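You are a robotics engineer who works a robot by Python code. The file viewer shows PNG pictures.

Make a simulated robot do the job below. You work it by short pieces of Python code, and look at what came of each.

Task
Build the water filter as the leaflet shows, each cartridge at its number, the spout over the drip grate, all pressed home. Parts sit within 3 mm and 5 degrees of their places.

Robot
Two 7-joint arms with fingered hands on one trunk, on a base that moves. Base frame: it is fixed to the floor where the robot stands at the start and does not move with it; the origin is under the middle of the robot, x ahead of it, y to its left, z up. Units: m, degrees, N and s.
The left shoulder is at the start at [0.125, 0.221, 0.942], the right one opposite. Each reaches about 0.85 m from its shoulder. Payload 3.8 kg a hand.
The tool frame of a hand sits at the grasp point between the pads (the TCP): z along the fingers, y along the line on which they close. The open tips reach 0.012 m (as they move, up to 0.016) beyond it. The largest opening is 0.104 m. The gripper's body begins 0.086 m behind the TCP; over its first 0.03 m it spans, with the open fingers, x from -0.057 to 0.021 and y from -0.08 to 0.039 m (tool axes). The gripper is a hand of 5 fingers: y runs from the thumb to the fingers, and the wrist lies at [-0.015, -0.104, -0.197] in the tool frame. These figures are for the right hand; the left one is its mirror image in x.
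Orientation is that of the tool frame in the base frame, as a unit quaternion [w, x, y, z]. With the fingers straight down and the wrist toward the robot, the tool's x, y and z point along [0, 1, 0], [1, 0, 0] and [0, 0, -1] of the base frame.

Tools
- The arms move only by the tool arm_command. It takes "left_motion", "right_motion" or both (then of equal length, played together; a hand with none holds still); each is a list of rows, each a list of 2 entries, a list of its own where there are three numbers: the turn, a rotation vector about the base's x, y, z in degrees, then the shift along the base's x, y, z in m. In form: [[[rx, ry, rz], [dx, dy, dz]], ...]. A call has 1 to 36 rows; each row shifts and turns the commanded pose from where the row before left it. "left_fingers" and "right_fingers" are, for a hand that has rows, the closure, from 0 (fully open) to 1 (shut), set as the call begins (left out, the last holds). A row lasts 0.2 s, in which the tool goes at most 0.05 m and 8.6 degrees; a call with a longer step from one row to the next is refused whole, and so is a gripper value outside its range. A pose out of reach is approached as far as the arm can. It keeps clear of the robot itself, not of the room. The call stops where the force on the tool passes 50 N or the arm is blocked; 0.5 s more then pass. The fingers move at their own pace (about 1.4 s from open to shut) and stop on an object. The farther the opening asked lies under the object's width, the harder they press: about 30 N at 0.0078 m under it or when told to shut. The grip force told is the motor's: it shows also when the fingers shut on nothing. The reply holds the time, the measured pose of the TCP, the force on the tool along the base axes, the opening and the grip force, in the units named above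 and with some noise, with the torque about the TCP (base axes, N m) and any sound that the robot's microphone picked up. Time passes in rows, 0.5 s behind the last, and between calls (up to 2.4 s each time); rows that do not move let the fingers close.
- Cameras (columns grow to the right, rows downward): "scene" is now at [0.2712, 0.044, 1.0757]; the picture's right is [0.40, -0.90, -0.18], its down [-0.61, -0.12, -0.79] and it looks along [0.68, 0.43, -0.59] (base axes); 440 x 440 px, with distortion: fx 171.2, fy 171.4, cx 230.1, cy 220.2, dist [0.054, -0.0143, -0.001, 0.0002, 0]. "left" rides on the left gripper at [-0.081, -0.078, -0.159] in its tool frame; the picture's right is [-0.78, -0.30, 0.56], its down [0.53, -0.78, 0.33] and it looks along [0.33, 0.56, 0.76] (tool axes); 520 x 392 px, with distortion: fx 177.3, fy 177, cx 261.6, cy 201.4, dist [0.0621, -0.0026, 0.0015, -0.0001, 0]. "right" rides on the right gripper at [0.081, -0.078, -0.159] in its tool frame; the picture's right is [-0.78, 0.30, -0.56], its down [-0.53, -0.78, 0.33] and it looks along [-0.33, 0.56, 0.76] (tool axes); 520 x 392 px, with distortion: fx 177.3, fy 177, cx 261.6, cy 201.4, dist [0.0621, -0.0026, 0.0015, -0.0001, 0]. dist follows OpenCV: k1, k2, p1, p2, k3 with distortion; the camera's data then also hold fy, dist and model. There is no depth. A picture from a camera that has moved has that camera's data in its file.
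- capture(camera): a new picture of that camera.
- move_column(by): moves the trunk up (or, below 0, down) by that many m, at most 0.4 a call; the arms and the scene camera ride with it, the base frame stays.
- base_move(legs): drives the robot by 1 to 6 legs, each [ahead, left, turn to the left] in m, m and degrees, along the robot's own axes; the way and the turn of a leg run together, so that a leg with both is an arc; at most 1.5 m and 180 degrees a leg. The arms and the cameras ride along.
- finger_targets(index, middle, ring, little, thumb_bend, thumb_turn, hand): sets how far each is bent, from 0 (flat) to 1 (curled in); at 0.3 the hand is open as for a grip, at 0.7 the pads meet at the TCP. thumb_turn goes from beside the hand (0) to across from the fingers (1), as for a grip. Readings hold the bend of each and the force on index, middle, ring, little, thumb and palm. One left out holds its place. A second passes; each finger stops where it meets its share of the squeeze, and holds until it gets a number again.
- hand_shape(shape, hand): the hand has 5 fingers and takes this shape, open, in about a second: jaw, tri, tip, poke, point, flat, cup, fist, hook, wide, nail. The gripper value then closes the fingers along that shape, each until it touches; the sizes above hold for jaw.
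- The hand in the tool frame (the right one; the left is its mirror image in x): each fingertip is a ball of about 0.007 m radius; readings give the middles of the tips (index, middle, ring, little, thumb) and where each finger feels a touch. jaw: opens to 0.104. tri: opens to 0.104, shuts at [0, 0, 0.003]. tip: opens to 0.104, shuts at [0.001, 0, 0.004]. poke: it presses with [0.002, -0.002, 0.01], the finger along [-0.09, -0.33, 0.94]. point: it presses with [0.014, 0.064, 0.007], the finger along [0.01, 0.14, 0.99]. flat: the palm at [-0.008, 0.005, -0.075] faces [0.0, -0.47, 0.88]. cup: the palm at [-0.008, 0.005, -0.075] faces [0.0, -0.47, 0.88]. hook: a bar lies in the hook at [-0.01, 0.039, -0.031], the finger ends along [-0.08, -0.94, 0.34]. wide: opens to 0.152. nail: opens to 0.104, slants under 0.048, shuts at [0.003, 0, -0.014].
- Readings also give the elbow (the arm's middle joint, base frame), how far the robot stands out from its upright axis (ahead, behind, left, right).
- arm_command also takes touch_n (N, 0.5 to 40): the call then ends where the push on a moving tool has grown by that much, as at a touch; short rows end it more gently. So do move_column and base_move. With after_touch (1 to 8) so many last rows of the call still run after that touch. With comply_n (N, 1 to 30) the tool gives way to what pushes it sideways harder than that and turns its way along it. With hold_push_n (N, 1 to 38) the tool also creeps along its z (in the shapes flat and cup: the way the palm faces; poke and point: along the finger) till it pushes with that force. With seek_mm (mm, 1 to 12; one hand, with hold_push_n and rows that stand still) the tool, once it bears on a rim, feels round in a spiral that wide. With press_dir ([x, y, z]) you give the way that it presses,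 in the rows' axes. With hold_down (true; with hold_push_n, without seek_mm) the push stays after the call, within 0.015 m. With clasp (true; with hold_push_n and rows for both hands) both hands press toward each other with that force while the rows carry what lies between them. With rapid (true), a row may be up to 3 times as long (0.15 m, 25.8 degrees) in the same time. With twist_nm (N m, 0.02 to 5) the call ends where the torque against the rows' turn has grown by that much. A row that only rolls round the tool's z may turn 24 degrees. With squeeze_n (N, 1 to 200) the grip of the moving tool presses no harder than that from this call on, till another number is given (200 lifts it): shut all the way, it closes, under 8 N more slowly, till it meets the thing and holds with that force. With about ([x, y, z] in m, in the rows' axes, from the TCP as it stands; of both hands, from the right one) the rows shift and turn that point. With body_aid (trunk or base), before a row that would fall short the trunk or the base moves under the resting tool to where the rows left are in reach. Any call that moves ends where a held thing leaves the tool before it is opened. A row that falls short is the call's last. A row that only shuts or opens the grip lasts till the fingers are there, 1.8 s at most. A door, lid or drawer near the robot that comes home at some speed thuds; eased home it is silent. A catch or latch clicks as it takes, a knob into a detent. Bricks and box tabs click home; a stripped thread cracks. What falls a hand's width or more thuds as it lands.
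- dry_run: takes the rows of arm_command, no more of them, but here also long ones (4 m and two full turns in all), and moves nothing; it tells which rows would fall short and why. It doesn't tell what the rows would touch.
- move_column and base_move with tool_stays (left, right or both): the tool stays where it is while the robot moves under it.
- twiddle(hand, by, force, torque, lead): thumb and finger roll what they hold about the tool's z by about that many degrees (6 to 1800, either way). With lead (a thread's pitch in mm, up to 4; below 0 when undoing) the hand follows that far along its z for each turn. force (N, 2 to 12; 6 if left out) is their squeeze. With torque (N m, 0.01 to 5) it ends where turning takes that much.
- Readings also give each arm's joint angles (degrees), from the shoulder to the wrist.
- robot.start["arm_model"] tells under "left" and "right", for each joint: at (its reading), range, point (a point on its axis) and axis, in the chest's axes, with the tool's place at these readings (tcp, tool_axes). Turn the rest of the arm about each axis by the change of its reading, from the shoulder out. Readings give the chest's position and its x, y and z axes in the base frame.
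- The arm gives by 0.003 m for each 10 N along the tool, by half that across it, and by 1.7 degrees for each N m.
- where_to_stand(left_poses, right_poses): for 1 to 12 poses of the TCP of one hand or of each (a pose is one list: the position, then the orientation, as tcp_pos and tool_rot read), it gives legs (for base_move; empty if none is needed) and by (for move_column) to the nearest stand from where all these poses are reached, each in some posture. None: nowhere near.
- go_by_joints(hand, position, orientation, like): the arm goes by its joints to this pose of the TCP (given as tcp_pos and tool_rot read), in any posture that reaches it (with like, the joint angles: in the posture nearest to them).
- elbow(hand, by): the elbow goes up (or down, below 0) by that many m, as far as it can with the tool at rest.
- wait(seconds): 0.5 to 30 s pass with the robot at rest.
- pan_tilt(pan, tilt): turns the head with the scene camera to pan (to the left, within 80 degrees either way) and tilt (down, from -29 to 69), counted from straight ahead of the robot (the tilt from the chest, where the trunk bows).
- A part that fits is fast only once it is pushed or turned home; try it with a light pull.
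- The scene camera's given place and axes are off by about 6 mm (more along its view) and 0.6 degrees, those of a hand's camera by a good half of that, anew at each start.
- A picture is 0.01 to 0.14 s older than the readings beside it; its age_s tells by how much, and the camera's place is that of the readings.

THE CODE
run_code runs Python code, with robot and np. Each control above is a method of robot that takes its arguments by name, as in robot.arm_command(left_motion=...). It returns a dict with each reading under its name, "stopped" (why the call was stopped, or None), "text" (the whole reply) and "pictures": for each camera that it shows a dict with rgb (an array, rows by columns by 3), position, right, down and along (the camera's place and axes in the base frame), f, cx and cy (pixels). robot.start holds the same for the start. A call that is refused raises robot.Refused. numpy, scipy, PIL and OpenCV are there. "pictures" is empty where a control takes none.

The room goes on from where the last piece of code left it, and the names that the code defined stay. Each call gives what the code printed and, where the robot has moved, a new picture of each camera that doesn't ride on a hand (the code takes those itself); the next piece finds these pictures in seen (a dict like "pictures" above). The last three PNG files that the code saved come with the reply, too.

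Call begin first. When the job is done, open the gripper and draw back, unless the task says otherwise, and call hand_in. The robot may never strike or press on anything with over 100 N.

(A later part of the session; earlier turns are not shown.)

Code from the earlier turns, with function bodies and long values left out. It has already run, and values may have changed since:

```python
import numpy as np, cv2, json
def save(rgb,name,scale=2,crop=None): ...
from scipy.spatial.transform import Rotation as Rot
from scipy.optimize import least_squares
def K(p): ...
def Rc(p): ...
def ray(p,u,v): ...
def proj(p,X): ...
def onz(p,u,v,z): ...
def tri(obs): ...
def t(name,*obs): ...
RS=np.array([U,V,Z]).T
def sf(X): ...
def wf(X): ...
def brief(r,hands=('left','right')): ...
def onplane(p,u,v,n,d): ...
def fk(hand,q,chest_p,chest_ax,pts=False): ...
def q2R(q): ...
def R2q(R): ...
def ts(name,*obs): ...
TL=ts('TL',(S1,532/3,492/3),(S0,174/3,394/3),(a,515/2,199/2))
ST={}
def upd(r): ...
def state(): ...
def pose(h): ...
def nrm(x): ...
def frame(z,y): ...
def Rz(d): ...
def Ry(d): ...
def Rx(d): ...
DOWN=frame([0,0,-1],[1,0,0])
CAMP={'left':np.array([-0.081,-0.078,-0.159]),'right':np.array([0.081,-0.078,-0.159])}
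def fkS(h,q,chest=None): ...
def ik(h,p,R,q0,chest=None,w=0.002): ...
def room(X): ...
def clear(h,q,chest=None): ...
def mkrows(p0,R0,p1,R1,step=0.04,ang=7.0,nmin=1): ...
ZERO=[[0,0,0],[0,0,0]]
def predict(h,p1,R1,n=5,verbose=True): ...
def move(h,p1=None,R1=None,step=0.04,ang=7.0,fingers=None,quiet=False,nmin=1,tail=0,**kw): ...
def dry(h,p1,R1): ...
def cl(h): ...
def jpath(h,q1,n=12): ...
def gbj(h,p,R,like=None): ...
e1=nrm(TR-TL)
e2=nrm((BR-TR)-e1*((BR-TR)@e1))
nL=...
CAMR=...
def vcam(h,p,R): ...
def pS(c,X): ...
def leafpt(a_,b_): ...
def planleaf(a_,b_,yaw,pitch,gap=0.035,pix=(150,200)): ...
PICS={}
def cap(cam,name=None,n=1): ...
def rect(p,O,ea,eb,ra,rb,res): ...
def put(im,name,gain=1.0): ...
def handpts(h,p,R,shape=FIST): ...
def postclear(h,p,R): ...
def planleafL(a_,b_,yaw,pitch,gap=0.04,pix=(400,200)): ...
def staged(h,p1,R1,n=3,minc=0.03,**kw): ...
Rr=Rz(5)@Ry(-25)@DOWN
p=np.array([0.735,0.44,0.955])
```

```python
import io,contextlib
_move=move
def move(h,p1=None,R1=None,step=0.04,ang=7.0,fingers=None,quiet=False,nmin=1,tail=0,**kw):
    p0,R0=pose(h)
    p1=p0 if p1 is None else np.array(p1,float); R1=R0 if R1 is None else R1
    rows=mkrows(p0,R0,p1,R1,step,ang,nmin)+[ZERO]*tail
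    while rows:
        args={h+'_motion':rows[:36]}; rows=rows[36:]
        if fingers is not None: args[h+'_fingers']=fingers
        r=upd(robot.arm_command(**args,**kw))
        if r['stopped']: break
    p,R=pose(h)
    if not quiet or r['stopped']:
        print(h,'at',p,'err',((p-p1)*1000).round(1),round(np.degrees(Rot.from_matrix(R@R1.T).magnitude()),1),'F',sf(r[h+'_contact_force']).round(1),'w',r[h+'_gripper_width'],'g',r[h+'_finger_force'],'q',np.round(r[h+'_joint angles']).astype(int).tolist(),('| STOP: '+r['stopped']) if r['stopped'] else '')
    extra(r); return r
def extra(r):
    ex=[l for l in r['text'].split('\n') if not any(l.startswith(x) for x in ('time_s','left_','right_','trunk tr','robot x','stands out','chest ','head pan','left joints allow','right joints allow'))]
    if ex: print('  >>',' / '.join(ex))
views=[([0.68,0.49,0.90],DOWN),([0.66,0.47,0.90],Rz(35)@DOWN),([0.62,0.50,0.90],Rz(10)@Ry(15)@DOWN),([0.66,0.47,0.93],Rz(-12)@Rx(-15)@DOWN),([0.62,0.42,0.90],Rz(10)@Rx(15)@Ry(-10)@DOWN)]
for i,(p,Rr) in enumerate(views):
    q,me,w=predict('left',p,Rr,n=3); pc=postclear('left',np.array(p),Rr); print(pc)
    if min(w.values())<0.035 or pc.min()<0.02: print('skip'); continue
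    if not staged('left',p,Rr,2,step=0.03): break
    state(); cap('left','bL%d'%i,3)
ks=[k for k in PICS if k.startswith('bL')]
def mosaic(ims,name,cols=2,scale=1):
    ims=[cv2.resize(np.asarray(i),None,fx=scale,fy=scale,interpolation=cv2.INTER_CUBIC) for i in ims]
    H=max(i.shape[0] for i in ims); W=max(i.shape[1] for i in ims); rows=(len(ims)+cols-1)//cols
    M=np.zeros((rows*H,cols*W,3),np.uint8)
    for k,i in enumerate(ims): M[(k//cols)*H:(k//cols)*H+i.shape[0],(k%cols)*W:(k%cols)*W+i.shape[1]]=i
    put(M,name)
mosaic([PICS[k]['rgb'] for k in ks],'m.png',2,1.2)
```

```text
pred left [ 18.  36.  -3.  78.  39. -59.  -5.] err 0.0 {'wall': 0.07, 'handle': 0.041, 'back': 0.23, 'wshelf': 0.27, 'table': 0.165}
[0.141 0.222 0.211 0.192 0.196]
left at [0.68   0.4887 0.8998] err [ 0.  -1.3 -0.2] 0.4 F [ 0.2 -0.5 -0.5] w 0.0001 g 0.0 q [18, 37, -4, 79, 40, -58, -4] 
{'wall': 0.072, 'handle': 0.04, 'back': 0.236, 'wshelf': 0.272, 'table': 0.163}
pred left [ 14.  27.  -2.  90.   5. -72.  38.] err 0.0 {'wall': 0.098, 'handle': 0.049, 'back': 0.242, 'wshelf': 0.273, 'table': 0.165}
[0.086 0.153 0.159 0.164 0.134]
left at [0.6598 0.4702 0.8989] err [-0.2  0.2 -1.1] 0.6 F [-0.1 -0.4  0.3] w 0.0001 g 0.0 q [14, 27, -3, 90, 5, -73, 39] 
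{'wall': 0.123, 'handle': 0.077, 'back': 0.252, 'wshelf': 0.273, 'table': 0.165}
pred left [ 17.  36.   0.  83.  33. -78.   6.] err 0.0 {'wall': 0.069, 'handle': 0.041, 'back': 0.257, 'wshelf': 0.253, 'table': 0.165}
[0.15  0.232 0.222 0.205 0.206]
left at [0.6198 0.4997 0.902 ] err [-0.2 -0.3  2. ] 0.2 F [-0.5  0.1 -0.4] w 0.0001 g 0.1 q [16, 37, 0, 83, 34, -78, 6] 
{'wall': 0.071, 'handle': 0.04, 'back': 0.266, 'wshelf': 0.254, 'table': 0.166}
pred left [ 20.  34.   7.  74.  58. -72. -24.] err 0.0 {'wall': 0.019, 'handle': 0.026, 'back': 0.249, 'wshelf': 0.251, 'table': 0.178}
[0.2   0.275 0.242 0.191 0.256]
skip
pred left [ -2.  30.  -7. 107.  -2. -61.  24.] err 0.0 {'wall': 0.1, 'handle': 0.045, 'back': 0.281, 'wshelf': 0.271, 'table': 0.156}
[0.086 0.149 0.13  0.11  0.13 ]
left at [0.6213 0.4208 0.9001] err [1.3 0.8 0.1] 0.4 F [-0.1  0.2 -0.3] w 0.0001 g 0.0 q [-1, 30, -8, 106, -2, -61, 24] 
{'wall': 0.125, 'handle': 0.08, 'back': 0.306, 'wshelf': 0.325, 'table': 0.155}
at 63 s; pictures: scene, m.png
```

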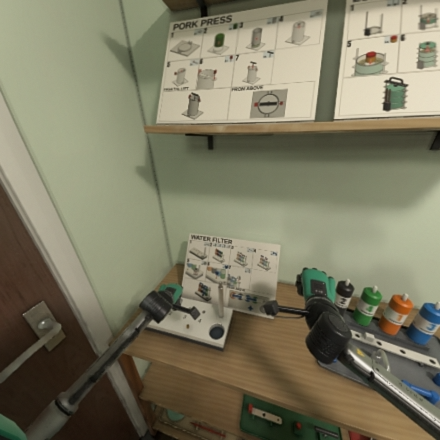

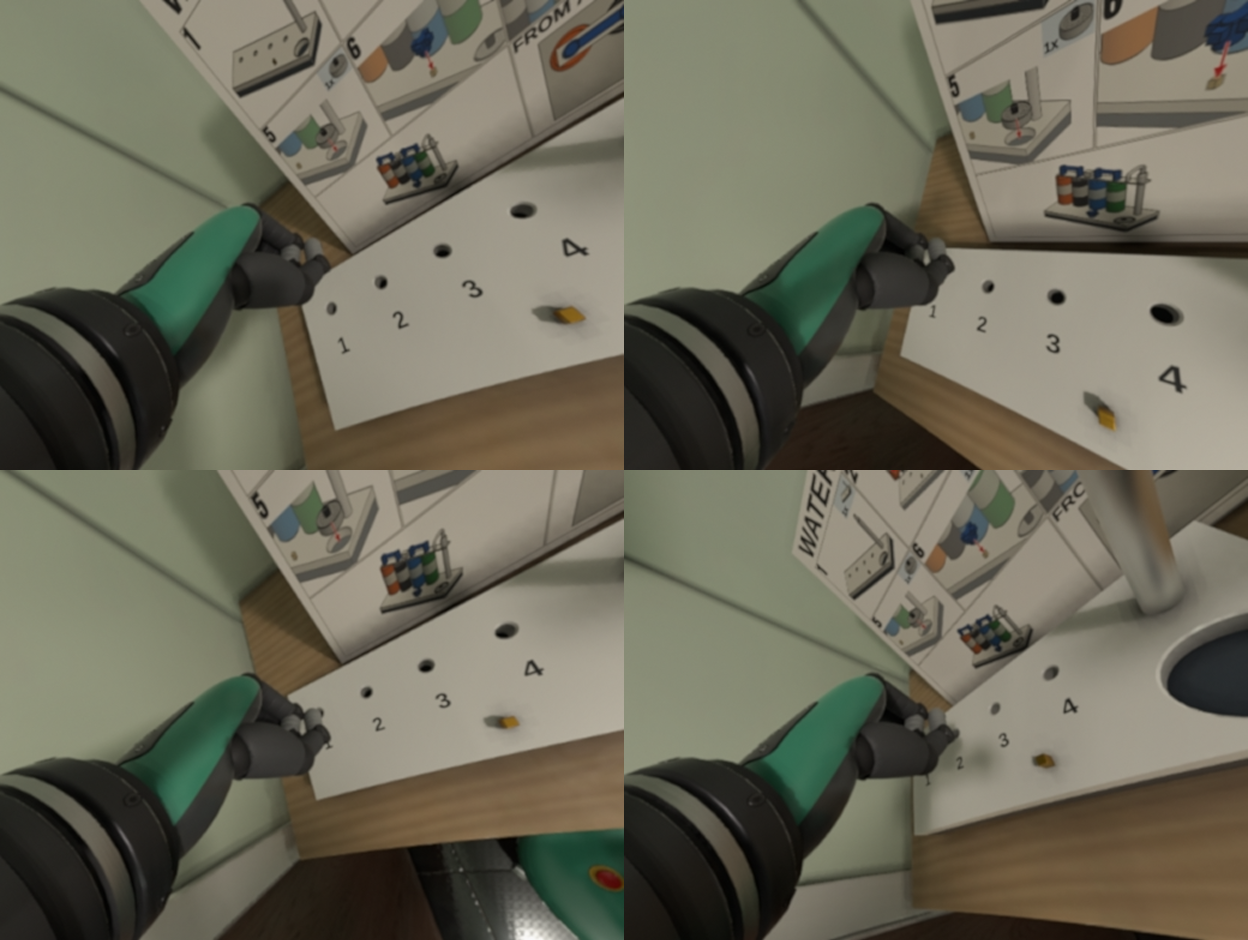

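```python
predict('left',[0.40,0.36,0.90],Rz(10)@DOWN)
staged('left',[0.38,0.36,0.90],Rz(10)@DOWN,2)
staged('left',[0.33,0.38,0.70],Rz(10)@Ry(10)@DOWN,2)
views=[([0.62,0.10,0.93],Rz(35)@DOWN),([0.58,0.22,0.90],Rz(60)@Ry(-10)@DOWN),([0.58,0.33,0.90],Rz(65)@Ry(-15)@DOWN),([0.55,0.30,0.90],Rz(30)@Ry(-20)@DOWN),([0.55,0.22,0.90],Rz(20)@Ry(5)@DOWN)]
for i,(p,Rr) in enumerate(views):
    q,me,w=predict('right',p,Rr,n=3); pc=postclear('right',np.array(p),Rr); print(pc)
```

```text
pred left [-48.  26.  11. 142.   8. -59.  29.] err 0.0 {'wall': 0.117, 'handle': 0.096, 'back': 0.348, 'wshelf': 0.34, 'table': 0.159}
left at [0.3826 0.3611 0.8998] err [ 2.6  1.1 -0.2] 0.6 F [ 0.1 -0.2  0.5] w 0.0001 g 0.0 q [-54, 27, 12, 144, 8, -56, 30] 
{'wall': 0.13, 'handle': 0.151, 'back': 0.531, 'wshelf': 0.448, 'table': 0.199}
left at [0.3297 0.3805 0.7005] err [-0.3  0.5  0.5] 0.3 F [ 0.6  0.4 -0.6] w 0.0001 g 0.0 q [-43, 24, 0, 107, 5, -36, 28] 
{'wall': 0.149, 'handle': 0.136, 'back': 0.566, 'wshelf': 0.464, 'table': 0.107}
pred right [ 47.  24. -66.  94.  34. -62.  28.] err 0.0 {'wall': 0.478, 'handle': 0.431, 'back': 0.291, 'wshelf': 0.254, 'table': 0.195}
[0.161 0.199 0.152 0.089 0.196]
pred right [ 54.  15. -83.  84.  44. -37.  14.] err 0.0 {'wall': 0.394, 'handle': 0.362, 'back': 0.321, 'wshelf': 0.279, 'table': 0.16}
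[0.171 0.139 0.088 0.015 0.173]
pred right [ 55.  -4. -85.  63.  50. -28.   6.] err 0.0 {'wall': 0.293, 'handle': 0.27, 'back': 0.323, 'wshelf': 0.282, 'table': 0.156}
[0.159 0.079 0.046 0.022 0.14 ]
pred right [ 35.  -2. -78.  81. -15. -55.  61.] err 0.0 {'wall': 0.294, 'handle': 0.234, 'back': 0.337, 'wshelf': 0.288, 'table': 0.152}
[0.224 0.18  0.132 0.059 0.222]
pred right [ 38.  -1. -67.  84.  10. -78.  48.] err 0.0 {'wall': 0.326, 'handle': 0.271, 'back': 0.325, 'wshelf': 0.274, 'table': 0.166}
[0.162 0.147 0.1   0.038 0.17 ]
at 68 s; pictures: scene
```

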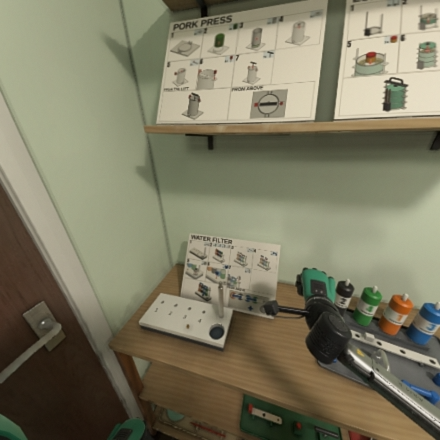

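```python
def interp(p0,R0,p1,R1,n=10):
    rv=Rot.from_matrix(R1@R0.T).as_rotvec(); return [(p0+(np.array(p1)-p0)*s,Rot.from_rotvec(rv*s).as_matrix()@R0) for s in np.linspace(0,1,n)]
views=[([0.62,0.10,0.93],Rz(35)@DOWN),([0.54,0.14,0.90],Rz(60)@Ry(-10)@DOWN),([0.53,0.22,0.90],Rz(20)@Ry(5)@DOWN),([0.54,0.31,0.90],Rz(30)@Ry(-20)@DOWN),([0.56,0.35,0.90],Rz(60)@Ry(-15)@DOWN)]
for i,(p,Rr) in enumerate(views):
    pc=min(postclear('right',a_,b_).min() for a_,b_ in interp(*pose('right'),p,Rr)); print(pc)
    if pc<0.025: print('skip'); continue
    if not staged('right',p,Rr,1,step=0.03): break
    state(); cap('right','bR%d'%i,3)
ks=[k for k in PICS if k.startswith('bR')]
mosaic([PICS[k]['rgb'] for k in ks],'m.png',2,1.2)
```

```text
0.089
right at [0.6228 0.1013 0.9291] err [ 2.8  1.3 -0.9] 0.6 F [ 0.  -0.7 -0.3] w 0.0963 g 0.0 q [48, 24, -67, 93, 35, -60, 28] 
{'wall': 0.478, 'handle': 0.431, 'back': 0.288, 'wshelf': 0.253, 'table': 0.195}
0.086
right at [0.5373 0.1399 0.8995] err [-2.7 -0.1 -0.5] 0.3 F [-0.2  0.4 -0.5] w 0.0963 g 0.0 q [42, 31, -74, 102, 41, -41, 10] 
{'wall': 0.474, 'handle': 0.427, 'back': 0.376, 'wshelf': 0.328, 'table': 0.16}
0.057
right at [0.5331 0.2224 0.9002] err [3.1 2.4 0.2] 0.2 F [ 0.5  0.6 -0.8] w 0.0963 g 0.1 q [39, 1, -70, 87, 11, -79, 52] 
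{'wall': 0.323, 'handle': 0.266, 'back': 0.372, 'wshelf': 0.317, 'table': 0.167}
0.054
right at [0.54   0.308  0.9006] err [-0.  -2.   0.6] 0.2 F [-0.2 -0.2  0.1] w 0.0963 g 0.0 q [40, -3, -83, 81, -13, -58, 67] 
{'wall': 0.285, 'handle': 0.225, 'back': 0.404, 'wshelf': 0.393, 'table': 0.153}
0.052
right at [0.558  0.3515 0.9004] err [-2.   1.5  0.4] 0.2 F [-0.2  0.1  0.3] w 0.0963 g 0.0 q [60, -6, -94, 65, 35, -29, 34] 
{'wall': 0.271, 'handle': 0.238, 'back': 0.362, 'wshelf': 0.31, 'table': 0.158}
at 80 s; pictures: scene, m.png
```

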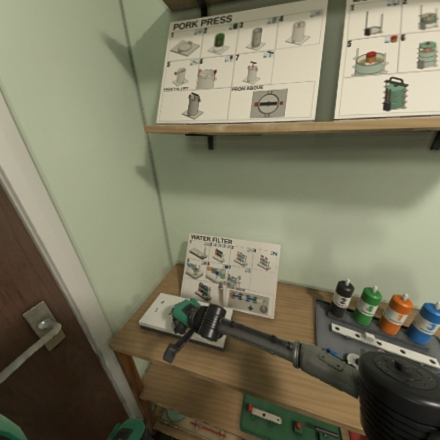

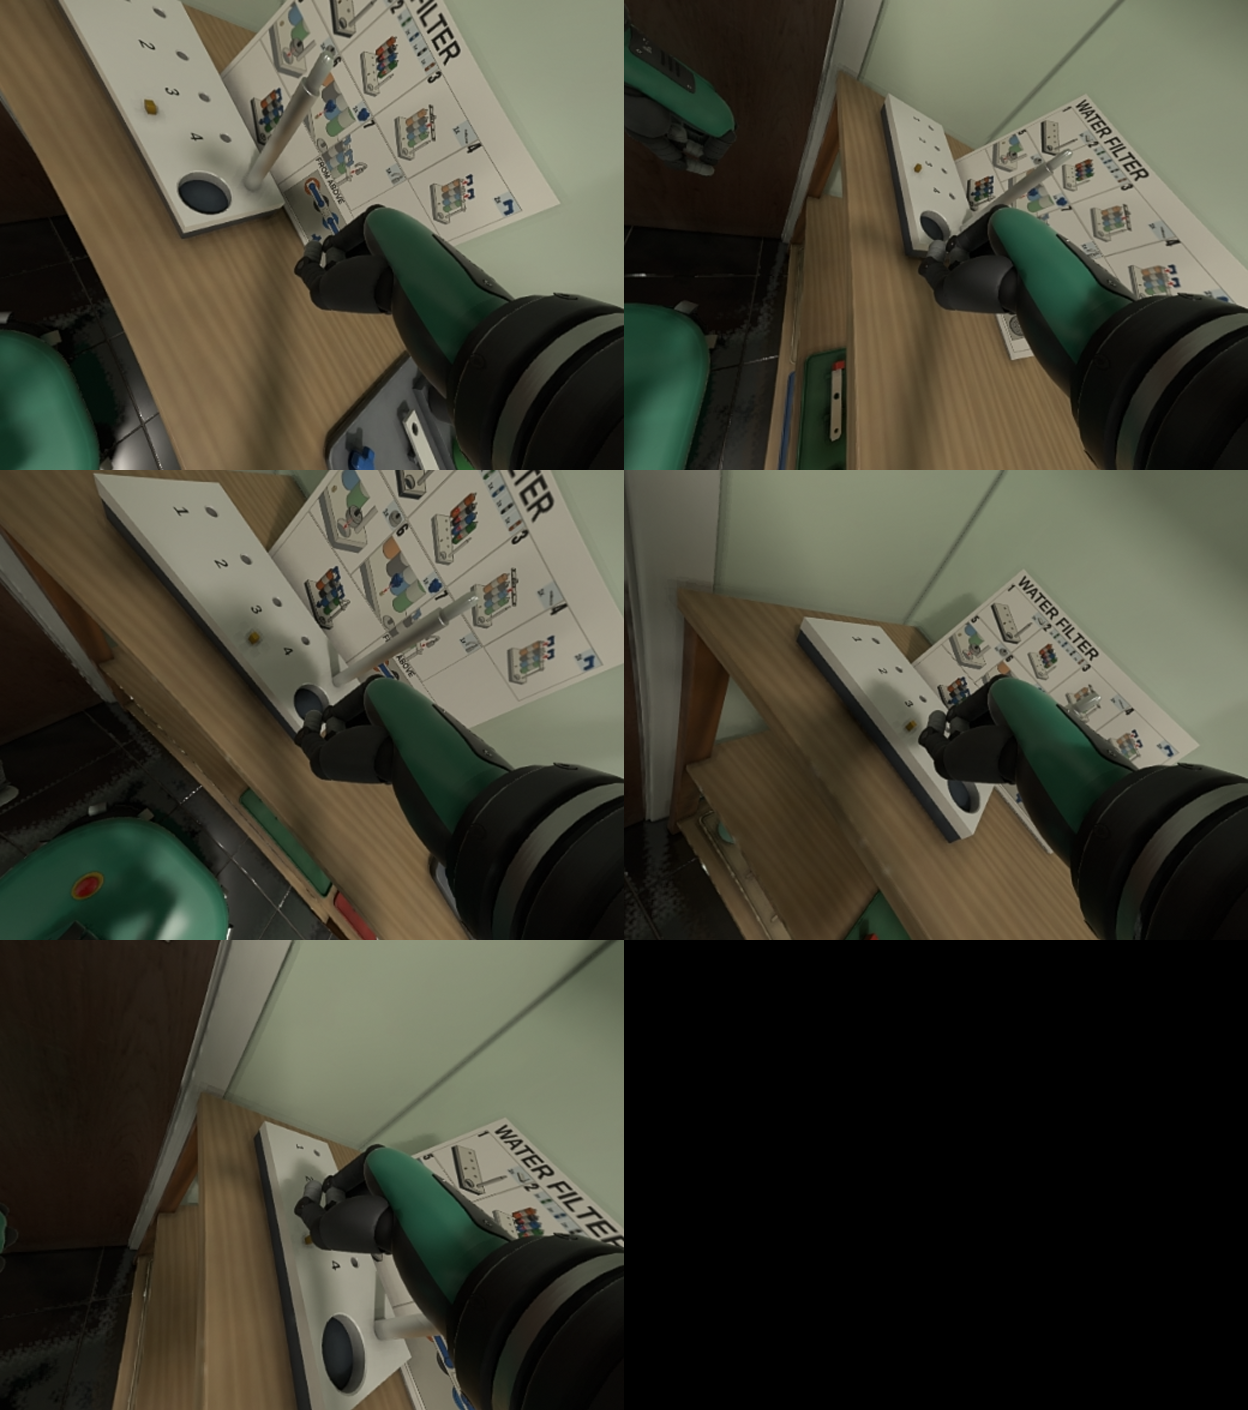

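```python
def top(p,z,ur,vr,res):  # image: up = +u, left = +v
    return rect(p,[0,0,z],[0,-1,0],[-1,0,0],(-vr[1],-vr[0]),(-ur[1],-ur[0]),res)
ks=[k for k in PICS if k[0]=='b']+['leafL2']; print(ks)
mosaic([top(PICS[k],0.828,(0.55,0.74),(0.18,0.59),0.0007) for k in ks],'m.png',2,1)
```

```text
['bL0', 'bL1', 'bL2', 'bL4', 'bR0', 'bR1', 'bR2', 'bR3', 'bR4', 'leafL2']
at 80 s; pictures: m.png
```

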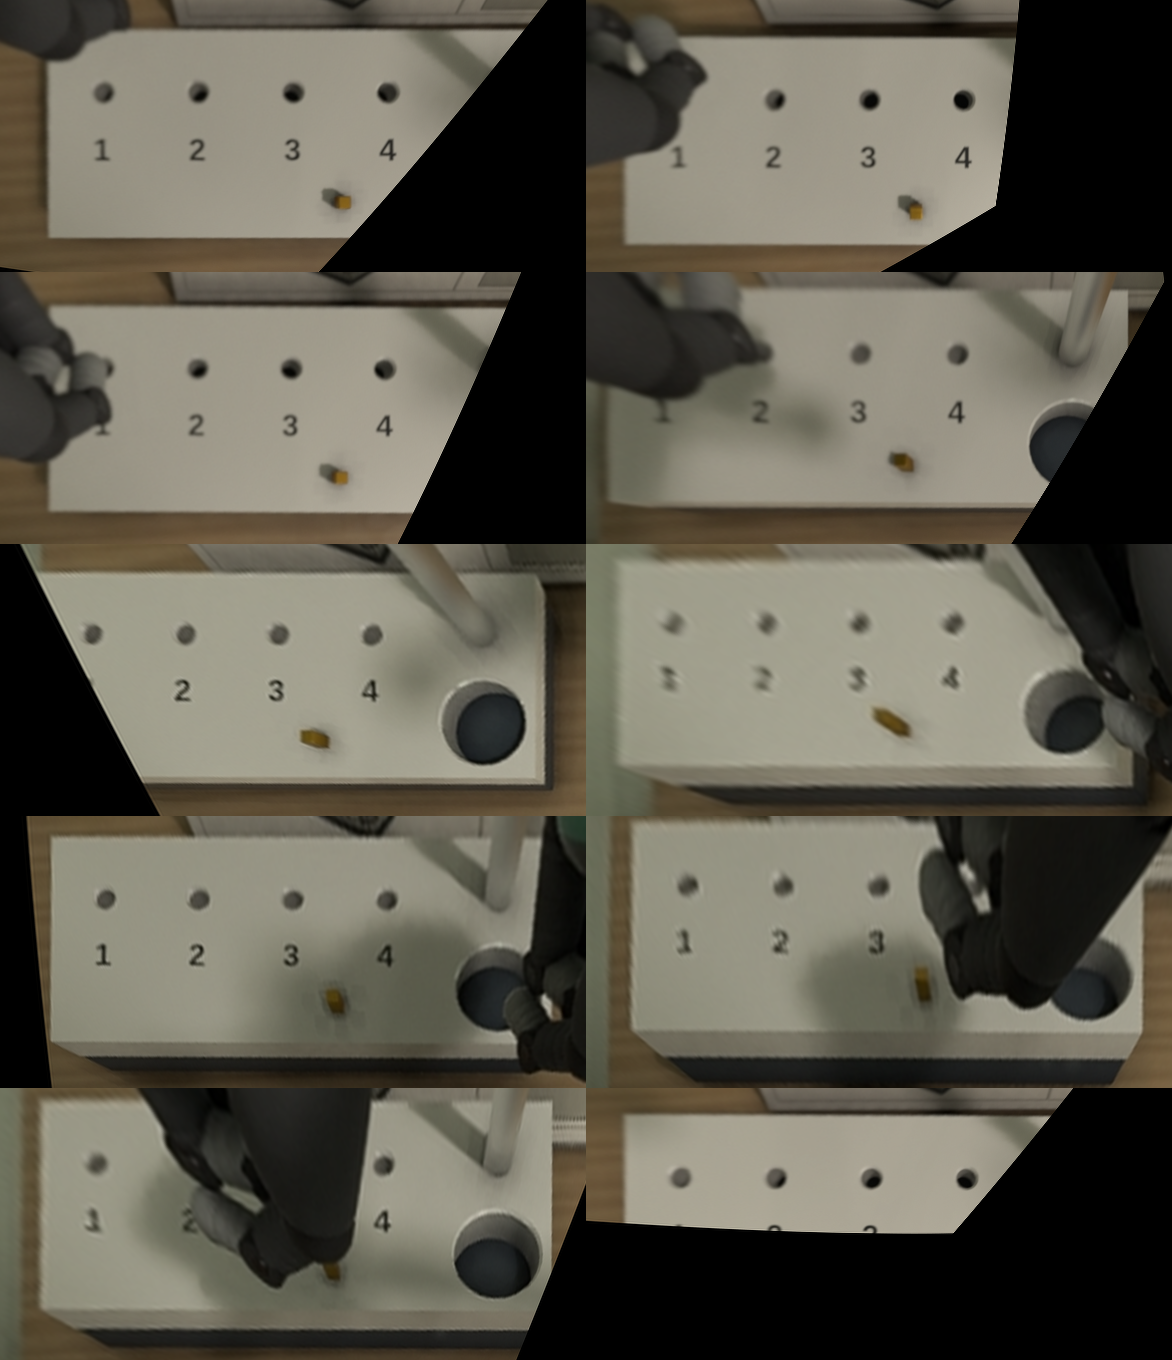

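```python
HE={'left':np.zeros(6),'right':np.zeros(6),'scene':np.zeros(6)}   # corrections in camera frame: rotvec, shift
def corr(p,he=None,dv=None):
    c=dict(p); he=HE[p['cam']] if he is None else he
    if 'raw' in p: pos,M=p['raw']
    else:
        M=Rc(p); u_,_,v_=np.linalg.svd(M); M=u_@v_; pos=np.array(p['position'],float)
    c['raw']=(pos,M)
    if dv is not None: he=he+dv
    c['position']=pos+M@he[3:]; c['right'],c['down'],c['along']=(M@Rot.from_rotvec(he[:3]).as_matrix()).T
    return c
def gray(im): return cv2.cvtColor(im,cv2.COLOR_RGB2GRAY).astype(np.float32)
def pxsize(c,X,ea,eb):
    u0=pS(c,X)[0]; J=np.array([pS(c,X+ea*1e-3)[0]-u0,pS(c,X+eb*1e-3)[0]-u0]).T
    s=np.linalg.svd(J)[1]; return 1/s[1],u0
def inview(c,X,m=6):
    Xc=(wf(X)-c['position'])@Rc(c)
    if Xc[2]<0.02 or np.hypot(Xc[0],Xc[1])/Xc[2]>2.1: return False
    u,v=pS(c,X)[0]; H,W=c['rgb'].shape[:2]; return m<u<W-m and m<v<H-m
def match(cs,X,ea,eb,half=0.012,srch=0.012,res=0.0004,thr=0.85,clip=None,maxpx=3.2):
    info={k:pxsize(c,X,ea,eb) for k,c in cs.items() if all(inview(c,X+ea*s1*half+eb*s2*half,1) for s1 in(-1,1) for s2 in (-1,1))}
    info={k:v for k,v in info.items() if v[0]<maxpx}
    if len(info)<2: return {}
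    def patch(k,h):
        g=gray(rect(cs[k],X,ea,eb,(-h,h+res/2),(-h,h+res/2),res))
        if clip: bg=np.percentile(g,70); g=np.clip(g/bg,clip,1.0)
        return g
    big={k:patch(k,half+srch) for k in info}; n=int(round(srch/res)); best={}
    for ref in sorted(info,key=lambda k:info[k][0])[:3]:
        out={ref:info[ref][1]}
        for k in info:
            if k==ref: continue
            sg=np.sqrt(max(info[k][0]**2-info[ref][0]**2,0))*0.5e-3/res+1
            T=cv2.GaussianBlur(big[ref],(0,0),sg)[n:-n,n:-n]; I=cv2.GaussianBlur(big[k],(0,0),1.0)
            if T.std()<(0.02 if clip else 5): continue
            Mx=cv2.matchTemplate(I,T,cv2.TM_CCOEFF_NORMED); j,i=np.unravel_index(Mx.argmax(),Mx.shape)
            if Mx[j,i]<thr or not(0<i<Mx.shape[1]-1 and 0<j<Mx.shape[0]-1): continue
            di=0.5*(Mx[j,i-1]-Mx[j,i+1])/(Mx[j,i-1]-2*Mx[j,i]+Mx[j,i+1]); dj=0.5*(Mx[j-1,i]-Mx[j+1,i])/(Mx[j-1,i]-2*Mx[j,i]+Mx[j+1,i])
            out[k]=pS(cs[k],X+ea*(i+di-n)*res+eb*(j+dj-n)*res)[0]
        if len(out)>len(best): best=out
    return best if len(best)>1 else {}
def fproj(c,Xs):
    Xc=(Xs@RS.T-c['position'])@Rc(c); x=Xc[...,0]/Xc[...,2]; y=Xc[...,1]/Xc[...,2]; r2=x*x+y*y
    k1,k2,p1,p2,k3=c['dist']; f=1+k1*r2+k2*r2*r2+k3*r2**3
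    return np.stack([(x*f+2*p1*x*y+p2*(r2+2*x*x))*c['f']+c['cx'],(y*f+p1*(r2+2*y*y)+2*p2*x*y)*c['fy']+c['cy']],-1)
def BA(keys,tracks,X0,sp=0.0004,sr=0.06):
    nk=len(keys); X0=np.array(X0); idx={k:[i for i,t_ in enumerate(tracks) if k in t_] for k in keys}; uv={k:np.array([tracks[i][k] for i in idx[k]]) for k in keys}
    def un(x): return {'left':x[:6],'right':x[6:12]},x[12:12+6*nk].reshape(nk,6),x[12+6*nk:].reshape(-1,3)
    def f(x,raw=False):
        he,dv,X=un(x); R_=[]
        for j,k in enumerate(keys):
            if idx[k]: R_.append((fproj(corr(PICS[k],he[PICS[k]['cam']],dv[j]),X[idx[k]])-uv[k]).ravel()/0.25)
        if raw: return R_
        return np.concatenate(R_+[(dv/([np.radians(sr)]*3+[sp]*3)).ravel(),x[:12]/(([np.radians(0.4)]*3+[0.004]*3)*2)])
    x0=np.r_[HE['left'],HE['right'],np.zeros(6*nk),X0.ravel()]
    s=least_squares(f,x0,loss='soft_l1',x_scale=1e-3,max_nfev=25); he,dv,X=un(s.x)
    rr=np.abs(np.concatenate(f(s.x,True)))*0.25; print('n',len(rr)//2,'median px',np.median(rr).round(3),'90%',np.percentile(rr,90).round(3))
    sd=np.sqrt(np.diag(np.linalg.inv(s.jac.T@s.jac))[:12])
    for j,h in enumerate(he): print(h,'rot deg',np.degrees(he[h][:3]).round(2),'mm',(he[h][3:]*1000).round(2),'sd',np.degrees(sd[6*j:6*j+3]).round(2),(sd[6*j+3:6*j+6]*1000).round(2))
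    return he,dv,X
keys=[k for k in PICS]; 
ea=np.array([0,-1.,0]); eb=np.array([-1.,0,0]); zb=0.838
BF=np.array([[0.6745,0.5165-0.066*i,zb] for i in range(4)]+[[0.635,0.518-0.066*i,zb] for i in range(4)])
BF[:,0]-=0.004; BF[:,1]-=0.003
LO,l1,l2=TL.copy(),e1.copy(),e2.copy()
LF=[(0.02,0.015),(0.06,0.015),(0.10,0.015),(0.14,0.015),(0.19,0.015),(0.04,0.075),(0.08,0.09),(0.145,0.06),(0.168,0.075),(0.11,0.04),(0.11,0.122),(0.085,0.12),(0.05,0.16),(0.015,0.122),(0.085,0.225),(0.105,0.25),(0.15,0.16),(0.21,0.04),(0.21,0.125),(0.25,0.075),(0.27,0.095),(0.31,0.04),(0.355,0.075),(0.255,0.17),(0.23,0.18),(0.29,0.13),(0.225,0.215),(0.27,0.22),(0.23,0.25),(0.30,0.25),(0.33,0.25),(0.375,0.27),(0.4,0.04)]
for it in range(3):
    cs={k:corr(PICS[k]) for k in keys}; tracks=[];X0=[];tag=[]
    for i,X in enumerate(BF):
        m=match(cs,X,ea,eb,half=0.012,srch=0.014 if it==0 else 0.005,clip=0.72 if i<4 else None,thr=0.85)
        if m: tracks.append(m);X0.append(X);tag.append(i)
    for (a_,b_) in LF:
        X=LO+l1*a_+l2*b_; m=match(cs,X,l1,l2,half=0.014,srch=0.012 if it==0 else 0.005,thr=0.88)
        if len(m)>2: tracks.append(m);X0.append(X);tag.append(-1)
    he,dv,X=BA(keys,tracks,X0); HE.update(he); tag=np.array(tag)
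    for i,x in zip(tag,X):
        if i>=0: BF[i]=x
    XL=X[tag<0]; cL=XL.mean(0); n_=np.linalg.svd(XL-cL)[2][2]; print('leaf planarity mm',((XL-cL)@n_).std()*1000)
    LO=LO-n_*((LO-cL)@n_); l1=nrm(l1-n_*(l1@n_)); l2=nrm(l2-n_*(l2@n_)-l1*(l2@l1))
print(BF); print([len(t_) for t_ in tracks]); print(np.c_[np.degrees(dv[:,:3]),dv[:,3:]*1000].round(2))
```

```text
n 197 median px 0.045 90% 0.116
left rot deg [ 0.06 -0.11 -0.05] mm [ 4.25  0.44 -6.94] sd [0.13 0.11 0.08] [0.92 0.73 0.65]
right rot deg [ 0.23 -0.1  -0.03] mm [ 0.38 -1.19 -2.96] sd [0.1  0.09 0.08] [0.67 0.83 0.63]
leaf planarity mm 4.658478863407811
n 190 median px 0.038 90% 0.096
left rot deg [ 0.06 -0.02 -0.06] mm [ 3.46  1.05 -6.6 ] sd [0.12 0.11 0.08] [0.88 0.72 0.65]
right rot deg [ 0.35 -0.1  -0.02] mm [-0.25 -0.74 -2.63] sd [0.1  0.09 0.08] [0.68 0.8  0.62]
leaf planarity mm 0.15315364695904082
n 193 median px 0.036 90% 0.099
left rot deg [ 0.05 -0.01 -0.06] mm [ 3.47  1.06 -6.59] sd [0.12 0.11 0.08] [0.88 0.72 0.65]
right rot deg [ 0.33 -0.1  -0.02] mm [-0.33 -0.8  -2.65] sd [0.09 0.09 0.08] [0.67 0.8  0.62]
leaf planarity mm 0.13281231730678544
[[0.6612 0.5033 0.8452]
 [0.6612 0.4397 0.8452]
 [0.6618 0.3758 0.8452]
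 [0.6668 0.3114 0.8453]
 [0.6269 0.5081 0.8462]
 [0.6266 0.445  0.8461]
 [0.6256 0.3742 0.8459]
 [0.6274 0.3102 0.8459]]
[3, 6, 7, 7, 2, 7, 5, 5, 6, 6, 5, 5, 4, 7, 8, 7, 5, 5, 6, 7, 10, 8, 10, 8, 5, 5, 3, 4, 4, 5, 5, 3, 3, 3, 4]
[[-0.03 -0.    0.03 -0.13  0.01  0.28]
 [ 0.02 -0.02 -0.04 -0.9  -0.38 -0.11]
 [-0.04  0.   -0.02 -0.01  0.32 -0.13]
 [ 0.02 -0.01  0.14  0.07  0.07  1.19]
 [-0.02  0.02  0.03  0.11  0.95 -0.61]
 [ 0.01 -0.02 -0.04 -0.01 -0.48  0.21]
 [ 0.01  0.02  0.    0.31 -0.09 -0.04]
 [-0.04  0.02  0.    0.18  0.16 -0.06]
 [ 0.12  0.08  0.    0.25 -0.34 -0.07]
 [ 0.04 -0.04 -0.07 -0.56 -0.07 -0.55]
 [ 0.   -0.01  0.01 -0.12  0.01 -0.11]
 [-0.02 -0.02  0.    0.22  0.17  0.47]]
at 80 s; pictures: none, as the robot has not moved
```

```python
DV={k:dv[j] for j,k in enumerate(keys)}
def C(k): return corr(PICS[k],None,DV.get(k))
zb=0.8457
def fitcirc(c,X,r0,dr=0.003,res=0.0002,sign=1,clip=None,angs=None):
    h=r0+dr+0.003; g=gray(rect(c,X,[1,0,0],[0,1,0],(-h,h),(-h,h),res))
    if clip: g=np.clip(g/np.percentile(g,75),clip,1)
    g=cv2.GaussianBlur(g,(0,0),1.5); cx=cy=h/res
    for it in range(3):
        A=np.linspace(0,2*np.pi,48,endpoint=False) if angs is None else np.radians(angs); rs=np.arange(r0-dr,r0+dr,res/2)/res
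        P=cv2.remap(g,(cx+np.outer(np.cos(A),rs)).astype(np.float32),(cy+np.outer(np.sin(A),rs)).astype(np.float32),cv2.INTER_LINEAR)
        G=np.gradient(P,axis=1)*sign; W=np.clip(G-0.6*G.max(1,keepdims=True),0,None)+1e-12; rr=(W*rs).sum(1)/W.sum(1)
        pts=np.c_[cx+rr*np.cos(A),cy+rr*np.sin(A)]
        s=least_squares(lambda x:np.hypot(pts[:,0]-x[0],pts[:,1]-x[1])-x[2],[cx,cy,r0/res],loss='cauchy',f_scale=1.5); cx,cy=s.x[:2]
    return np.array([X[0]+cx*res-h,X[1]+cy*res-h,s.x[2]*res,np.median(np.abs(s.fun))*res])
HOLE=[]
for i in range(4):
    X=np.array([0.6615,0.5035-0.064*i,zb]); out=[]
    for k in ['bL0','bL1','bL2','leafL2','bR0','bR2']:
        if inview(C(k),X,12) and not (i==0 and k in('bL1','bL2')): out.append(fitcirc(C(k),X,0.007,clip=0.7))
    out=np.array(out); print(i,(out*1000).round(1).tolist()); HOLE.append(np.r_[np.median(out[:,:2],0),zb])
HOLE=np.array(HOLE); print(HOLE)
mosaic([top(C(k),zb,(0.55,0.72),(0.19,0.56),0.0003) for k in ['bL0','bR0']],'m.png',1,1)
```

```text
0 [[665.5, 506.0, 7.0, 0.1], [665.6, 506.0, 6.9, 0.1], [665.2, 505.6, 6.6, 0.2]]
1 [[665.6, 444.1, 7.1, 0.2], [665.5, 444.1, 7.1, 0.2], [664.7, 443.1, 7.0, 0.3], [665.5, 444.1, 7.0, 0.1], [665.2, 443.5, 6.7, 0.2], [665.1, 443.8, 6.9, 0.2]]
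2 [[664.7, 376.3, 6.9, 1.3], [666.0, 374.2, 7.4, 1.5], [659.7, 377.5, 6.8, 1.5], [660.7, 377.1, 6.8, 1.5], [664.7, 380.9, 6.9, 0.3], [664.8, 381.8, 6.7, 0.1]]
3 [[662.3, 312.8, 7.0, 1.4], [665.4, 311.0, 7.1, 1.2], [661.7, 311.8, 7.0, 0.8], [662.6, 313.1, 6.9, 0.8], [660.5, 312.8, 7.1, 1.1], [661.7, 311.9, 7.0, 0.9]]
[[0.6655 0.506  0.8457]
 [0.6653 0.4439 0.8457]
 [0.6647 0.3773 0.8457]
 [0.662  0.3124 0.8457]]
at 80 s; pictures: m.png
```

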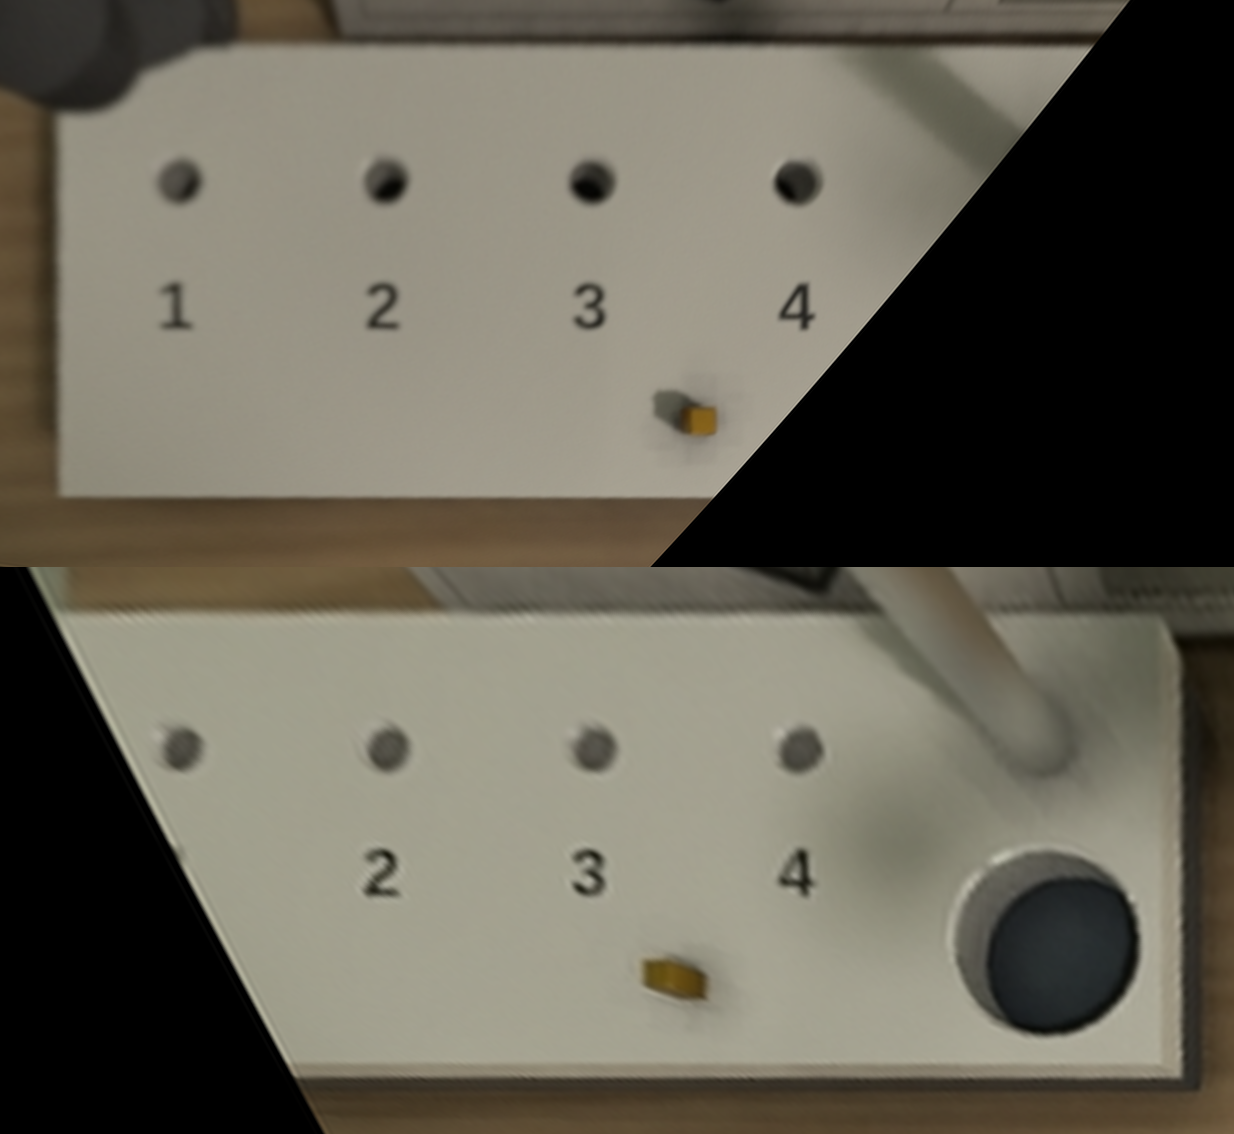

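```python
HOLE=np.array([[0.6655-0.0002*i,0.5060-0.062*i,zb] for i in range(4)])
def go(h,p,Rr,post=True,n=1,**kw):
    pc=min(postclear(h,a_,b_).min() for a_,b_ in interp(*pose(h),p,Rr)) if post else 1
    if pc<0.02: print('post clearance',pc,'not moving'); return False
    return staged(h,p,Rr,n,**kw)
go('right',[0.52,0.30,0.93],Rz(35)@Ry(-10)@DOWN)
go('right',[0.54,0.08,0.95],Rz(25)@DOWN)
views=[([0.66,-0.17,0.95],Rz(10)@DOWN),([0.68,-0.30,0.93],Rz(0)@DOWN),([0.68,-0.43,0.93],Rz(0)@DOWN),([0.69,-0.54,0.93],Rz(10)@Ry(-10)@DOWN)]
for i,(p,Rr) in enumerate(views):
    if not go('right',p,Rr): break
    state(); cap('right','tR%d'%i,3)
ks=[k for k in PICS if k.startswith('tR')]
mosaic([PICS[k]['rgb'] for k in ks],'m.png',2,1.5)
```

```text
right at [0.5189 0.2972 0.9319] err [-1.1 -2.8  1.9] 0.5 F [ 0.3 -0.  -0.5] w 0.0963 g 0.1 q [51, 0, -87, 88, 9, -64, 61] 
{'wall': 0.296, 'handle': 0.238, 'back': 0.409, 'wshelf': 0.343, 'table': 0.193}
right at [0.5443 0.0811 0.9458] err [ 4.3  1.1 -4.2] 0.5 F [-0.2  0.4  0.4] w 0.0963 g 0.0 q [53, 34, -79, 114, 27, -70, 56] 
{'wall': 0.477, 'handle': 0.422, 'back': 0.37, 'wshelf': 0.286, 'table': 0.213}
right at [ 0.6578 -0.1741  0.9534] err [-2.2 -4.1  3.4] 0.4 F [-0.1  0.8  0.2] w 0.0963 g 0.1 q [55, 60, -70, 102, 48, -50, 39] 
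{'wall': 0.707, 'handle': 0.668, 'back': 0.256, 'wshelf': 0.225, 'table': 0.219}
right at [ 0.6835 -0.2967  0.9314] err [3.5 3.3 1.4] 0.3 F [ 0.1 -0.4 -0.8] w 0.0963 g 0.0 q [54, 65, -70, 88, 55, -42, 33] 
{'wall': 0.71, 'handle': 0.699, 'back': 0.232, 'wshelf': 0.239, 'table': 0.197}
right at [ 0.678  -0.4256  0.9258] err [-2.   4.4 -4.2] 0.2 F [-0.1 -0.3 -0.3] w 0.0963 g 0.0 q [52, 68, -67, 70, 82, -35, 0] 
{'wall': 0.711, 'handle': 0.699, 'back': 0.238, 'wshelf': 0.246, 'table': 0.191}
right at [ 0.6893 -0.5387  0.9317] err [-0.7  1.3  1.7] 0.2 F [0.4 1.  0.2] w 0.0963 g 0.0 q [56, 50, -46, 17, 115, -49, -72] 
{'wall': 0.71, 'handle': 0.699, 'back': 0.244, 'wshelf': 0.267, 'table': 0.191}
at 91 s; pictures: scene, m.png
```

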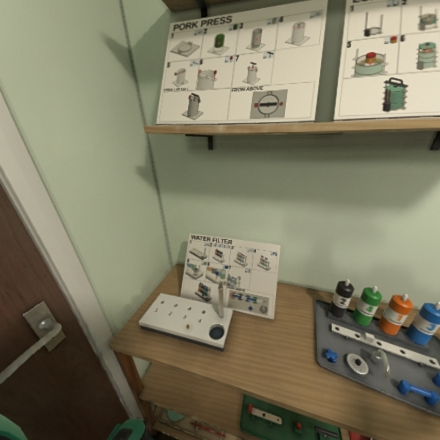

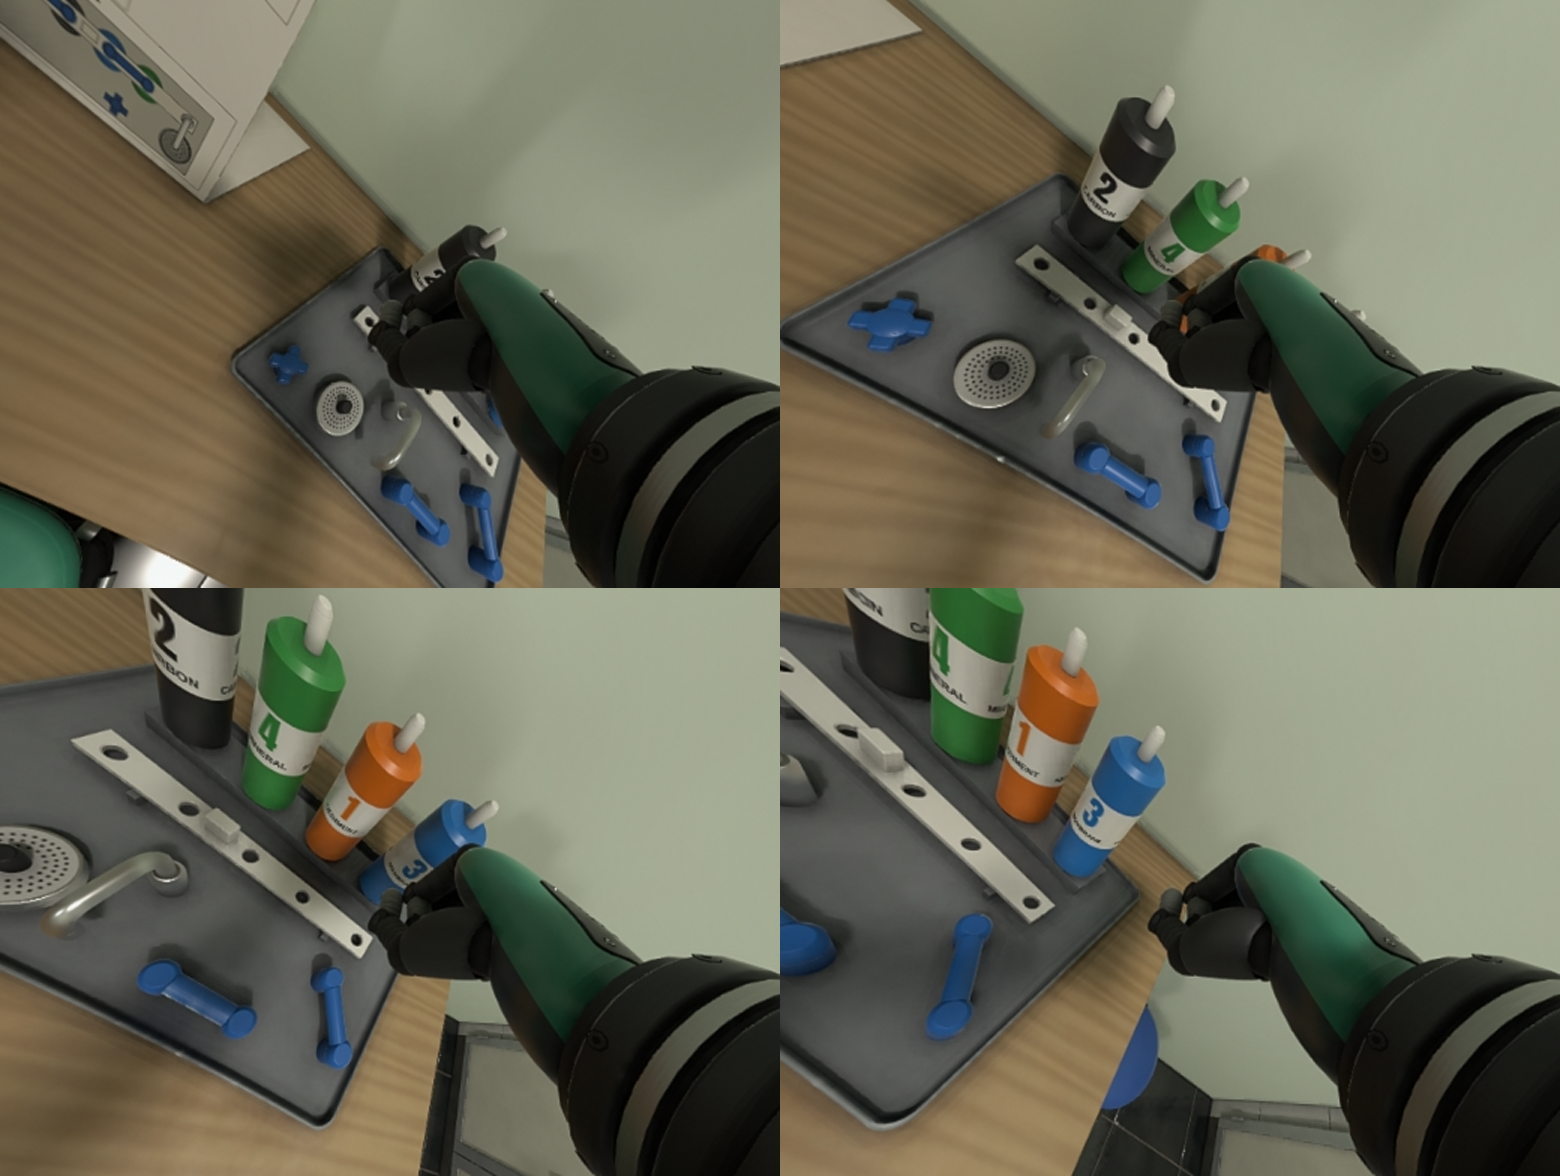

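```python
def T(name,*obs,s=1.5):
    o=[]
    for k,u,v in obs:
        o.append((C(k),(u%780+0.5)/s-0.5,(v%588+0.5)/s-0.5))
    X,e=tri(o); print(name,sf(X),e); return sf(X)
T('tip2',('tR0',503,232),('tR1',1168,89))
T('tip4',('tR1',1244,181),('tR2',322,599))
T('tip1',('tR1',1307,254),('tR2',420,716),('tR3',1079,631))
T('tip3',('tR2',495,805),('tR3',1161,729))
T('bar h1',('tR0',369,322),('tR1',1041,264),('tR2',114,752))
T('bar h2',('tR1',1090,303),('tR2',188,809),('tR3',848,731))
T('bar h3',('tR1',1133,338),('tR2',250,856),('tR3',913,791))
T('bar h4',('tR0',457,422),('tR2',302,897),('tR3',970,844))
T('bar h5',('tR0',488,459),('tR1',1216,406),('tR2',357,939),('tR3',1031,903))
T('block top',('tR1',1120,315),('tR2',223,822),('tR3',881,743))
T('grate knob',('tR0',344,407),('tR1',1000,369))
T('knob',('tR0',288,365),('tR1',890,323))
T('b1a',('tR0',400,489),('tR1',1099,459),('tR2',158,975))
T('b1b',('tR0',440,534),('tR1',1149,494),('tR2',238,1020))
T('b2a',('tR0',481,496),('tR1',1205,445),('tR2',331,977),('tR3',974,927))
T('b2b',('tR0',491,570),('tR1',1217,518),('tR2',337,1055),('tR3',948,1019))
T('tray corner',('tR1',1211,578),('tR2',323,1125),('tR3',878,1124))
mosaic([top(C(k),0.83,(0.56,0.88),(-0.55,-0.08),0.0006) for k in ks],'m.png',2,1)
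```

```text
tip2 [ 0.814  -0.1965  0.998 ] [[0.6, -0.4], [-0.7, 1.0]]
tip4 [ 0.8062 -0.2753  0.9974] [[0.3, -0.3], [-0.2, 0.5]]
tip1 [ 0.7947 -0.3548  0.9975] [[0.6, -0.5], [-0.7, 1.1], [0.1, -0.4]]
tip3 [ 0.7833 -0.4348  0.9976] [[-0.1, 0.1], [0.1, -0.1]]
bar h1 [ 0.748  -0.1815  0.8209] [[0.3, -0.4], [-0.0, 0.0], [-0.5, 0.7]]
bar h2 [ 0.7386 -0.2425  0.8214] [[0.0, 0.1], [-0.5, 0.0], [0.6, 0.0]]
bar h3 [ 0.7298 -0.3037  0.8207] [[0.2, -0.1], [-0.6, 0.2], [0.6, -0.0]]
bar h4 [ 0.7197 -0.3652  0.8222] [[0.0, -0.0], [-0.3, 0.2], [0.3, -0.1]]
bar h5 [ 0.7094 -0.4388  0.8205] [[0.9, 0.5], [-0.8, -0.8], [-0.7, 0.7], [0.7, -0.1]]
block top [ 0.7353 -0.2733  0.8405] [[0.1, 0.0], [-0.5, 0.0], [0.6, 0.1]]
grate knob [ 0.6436 -0.2096  0.827 ] [[0.2, -0.4], [-0.2, 0.6]]
knob [ 0.6435 -0.1353  0.8261] [[0.2, -0.5], [-0.4, 0.7]]
b1a [ 0.6126 -0.3137  0.8294] [[1.5, 1.2], [-2.6, -1.7], [1.2, 0.9]]
b1b [ 0.6026 -0.3738  0.8333] [[0.3, -0.6], [-0.1, -0.7], [-0.7, 1.6]]
b2a [ 0.6601 -0.4263  0.8307] [[0.7, 0.6], [-0.7, -0.4], [-0.5, 0.2], [0.8, -0.0]]
b2b [ 0.6056 -0.4615  0.8292] [[0.5, -0.3], [-0.2, -0.7], [-0.5, 0.6], [-0.5, 0.8]]
tray corner [ 0.5605 -0.4751  0.8198] [[0.2, 1.3], [-1.1, 0.6], [3.8, -2.8]]
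at 91 s; pictures: m.png
```

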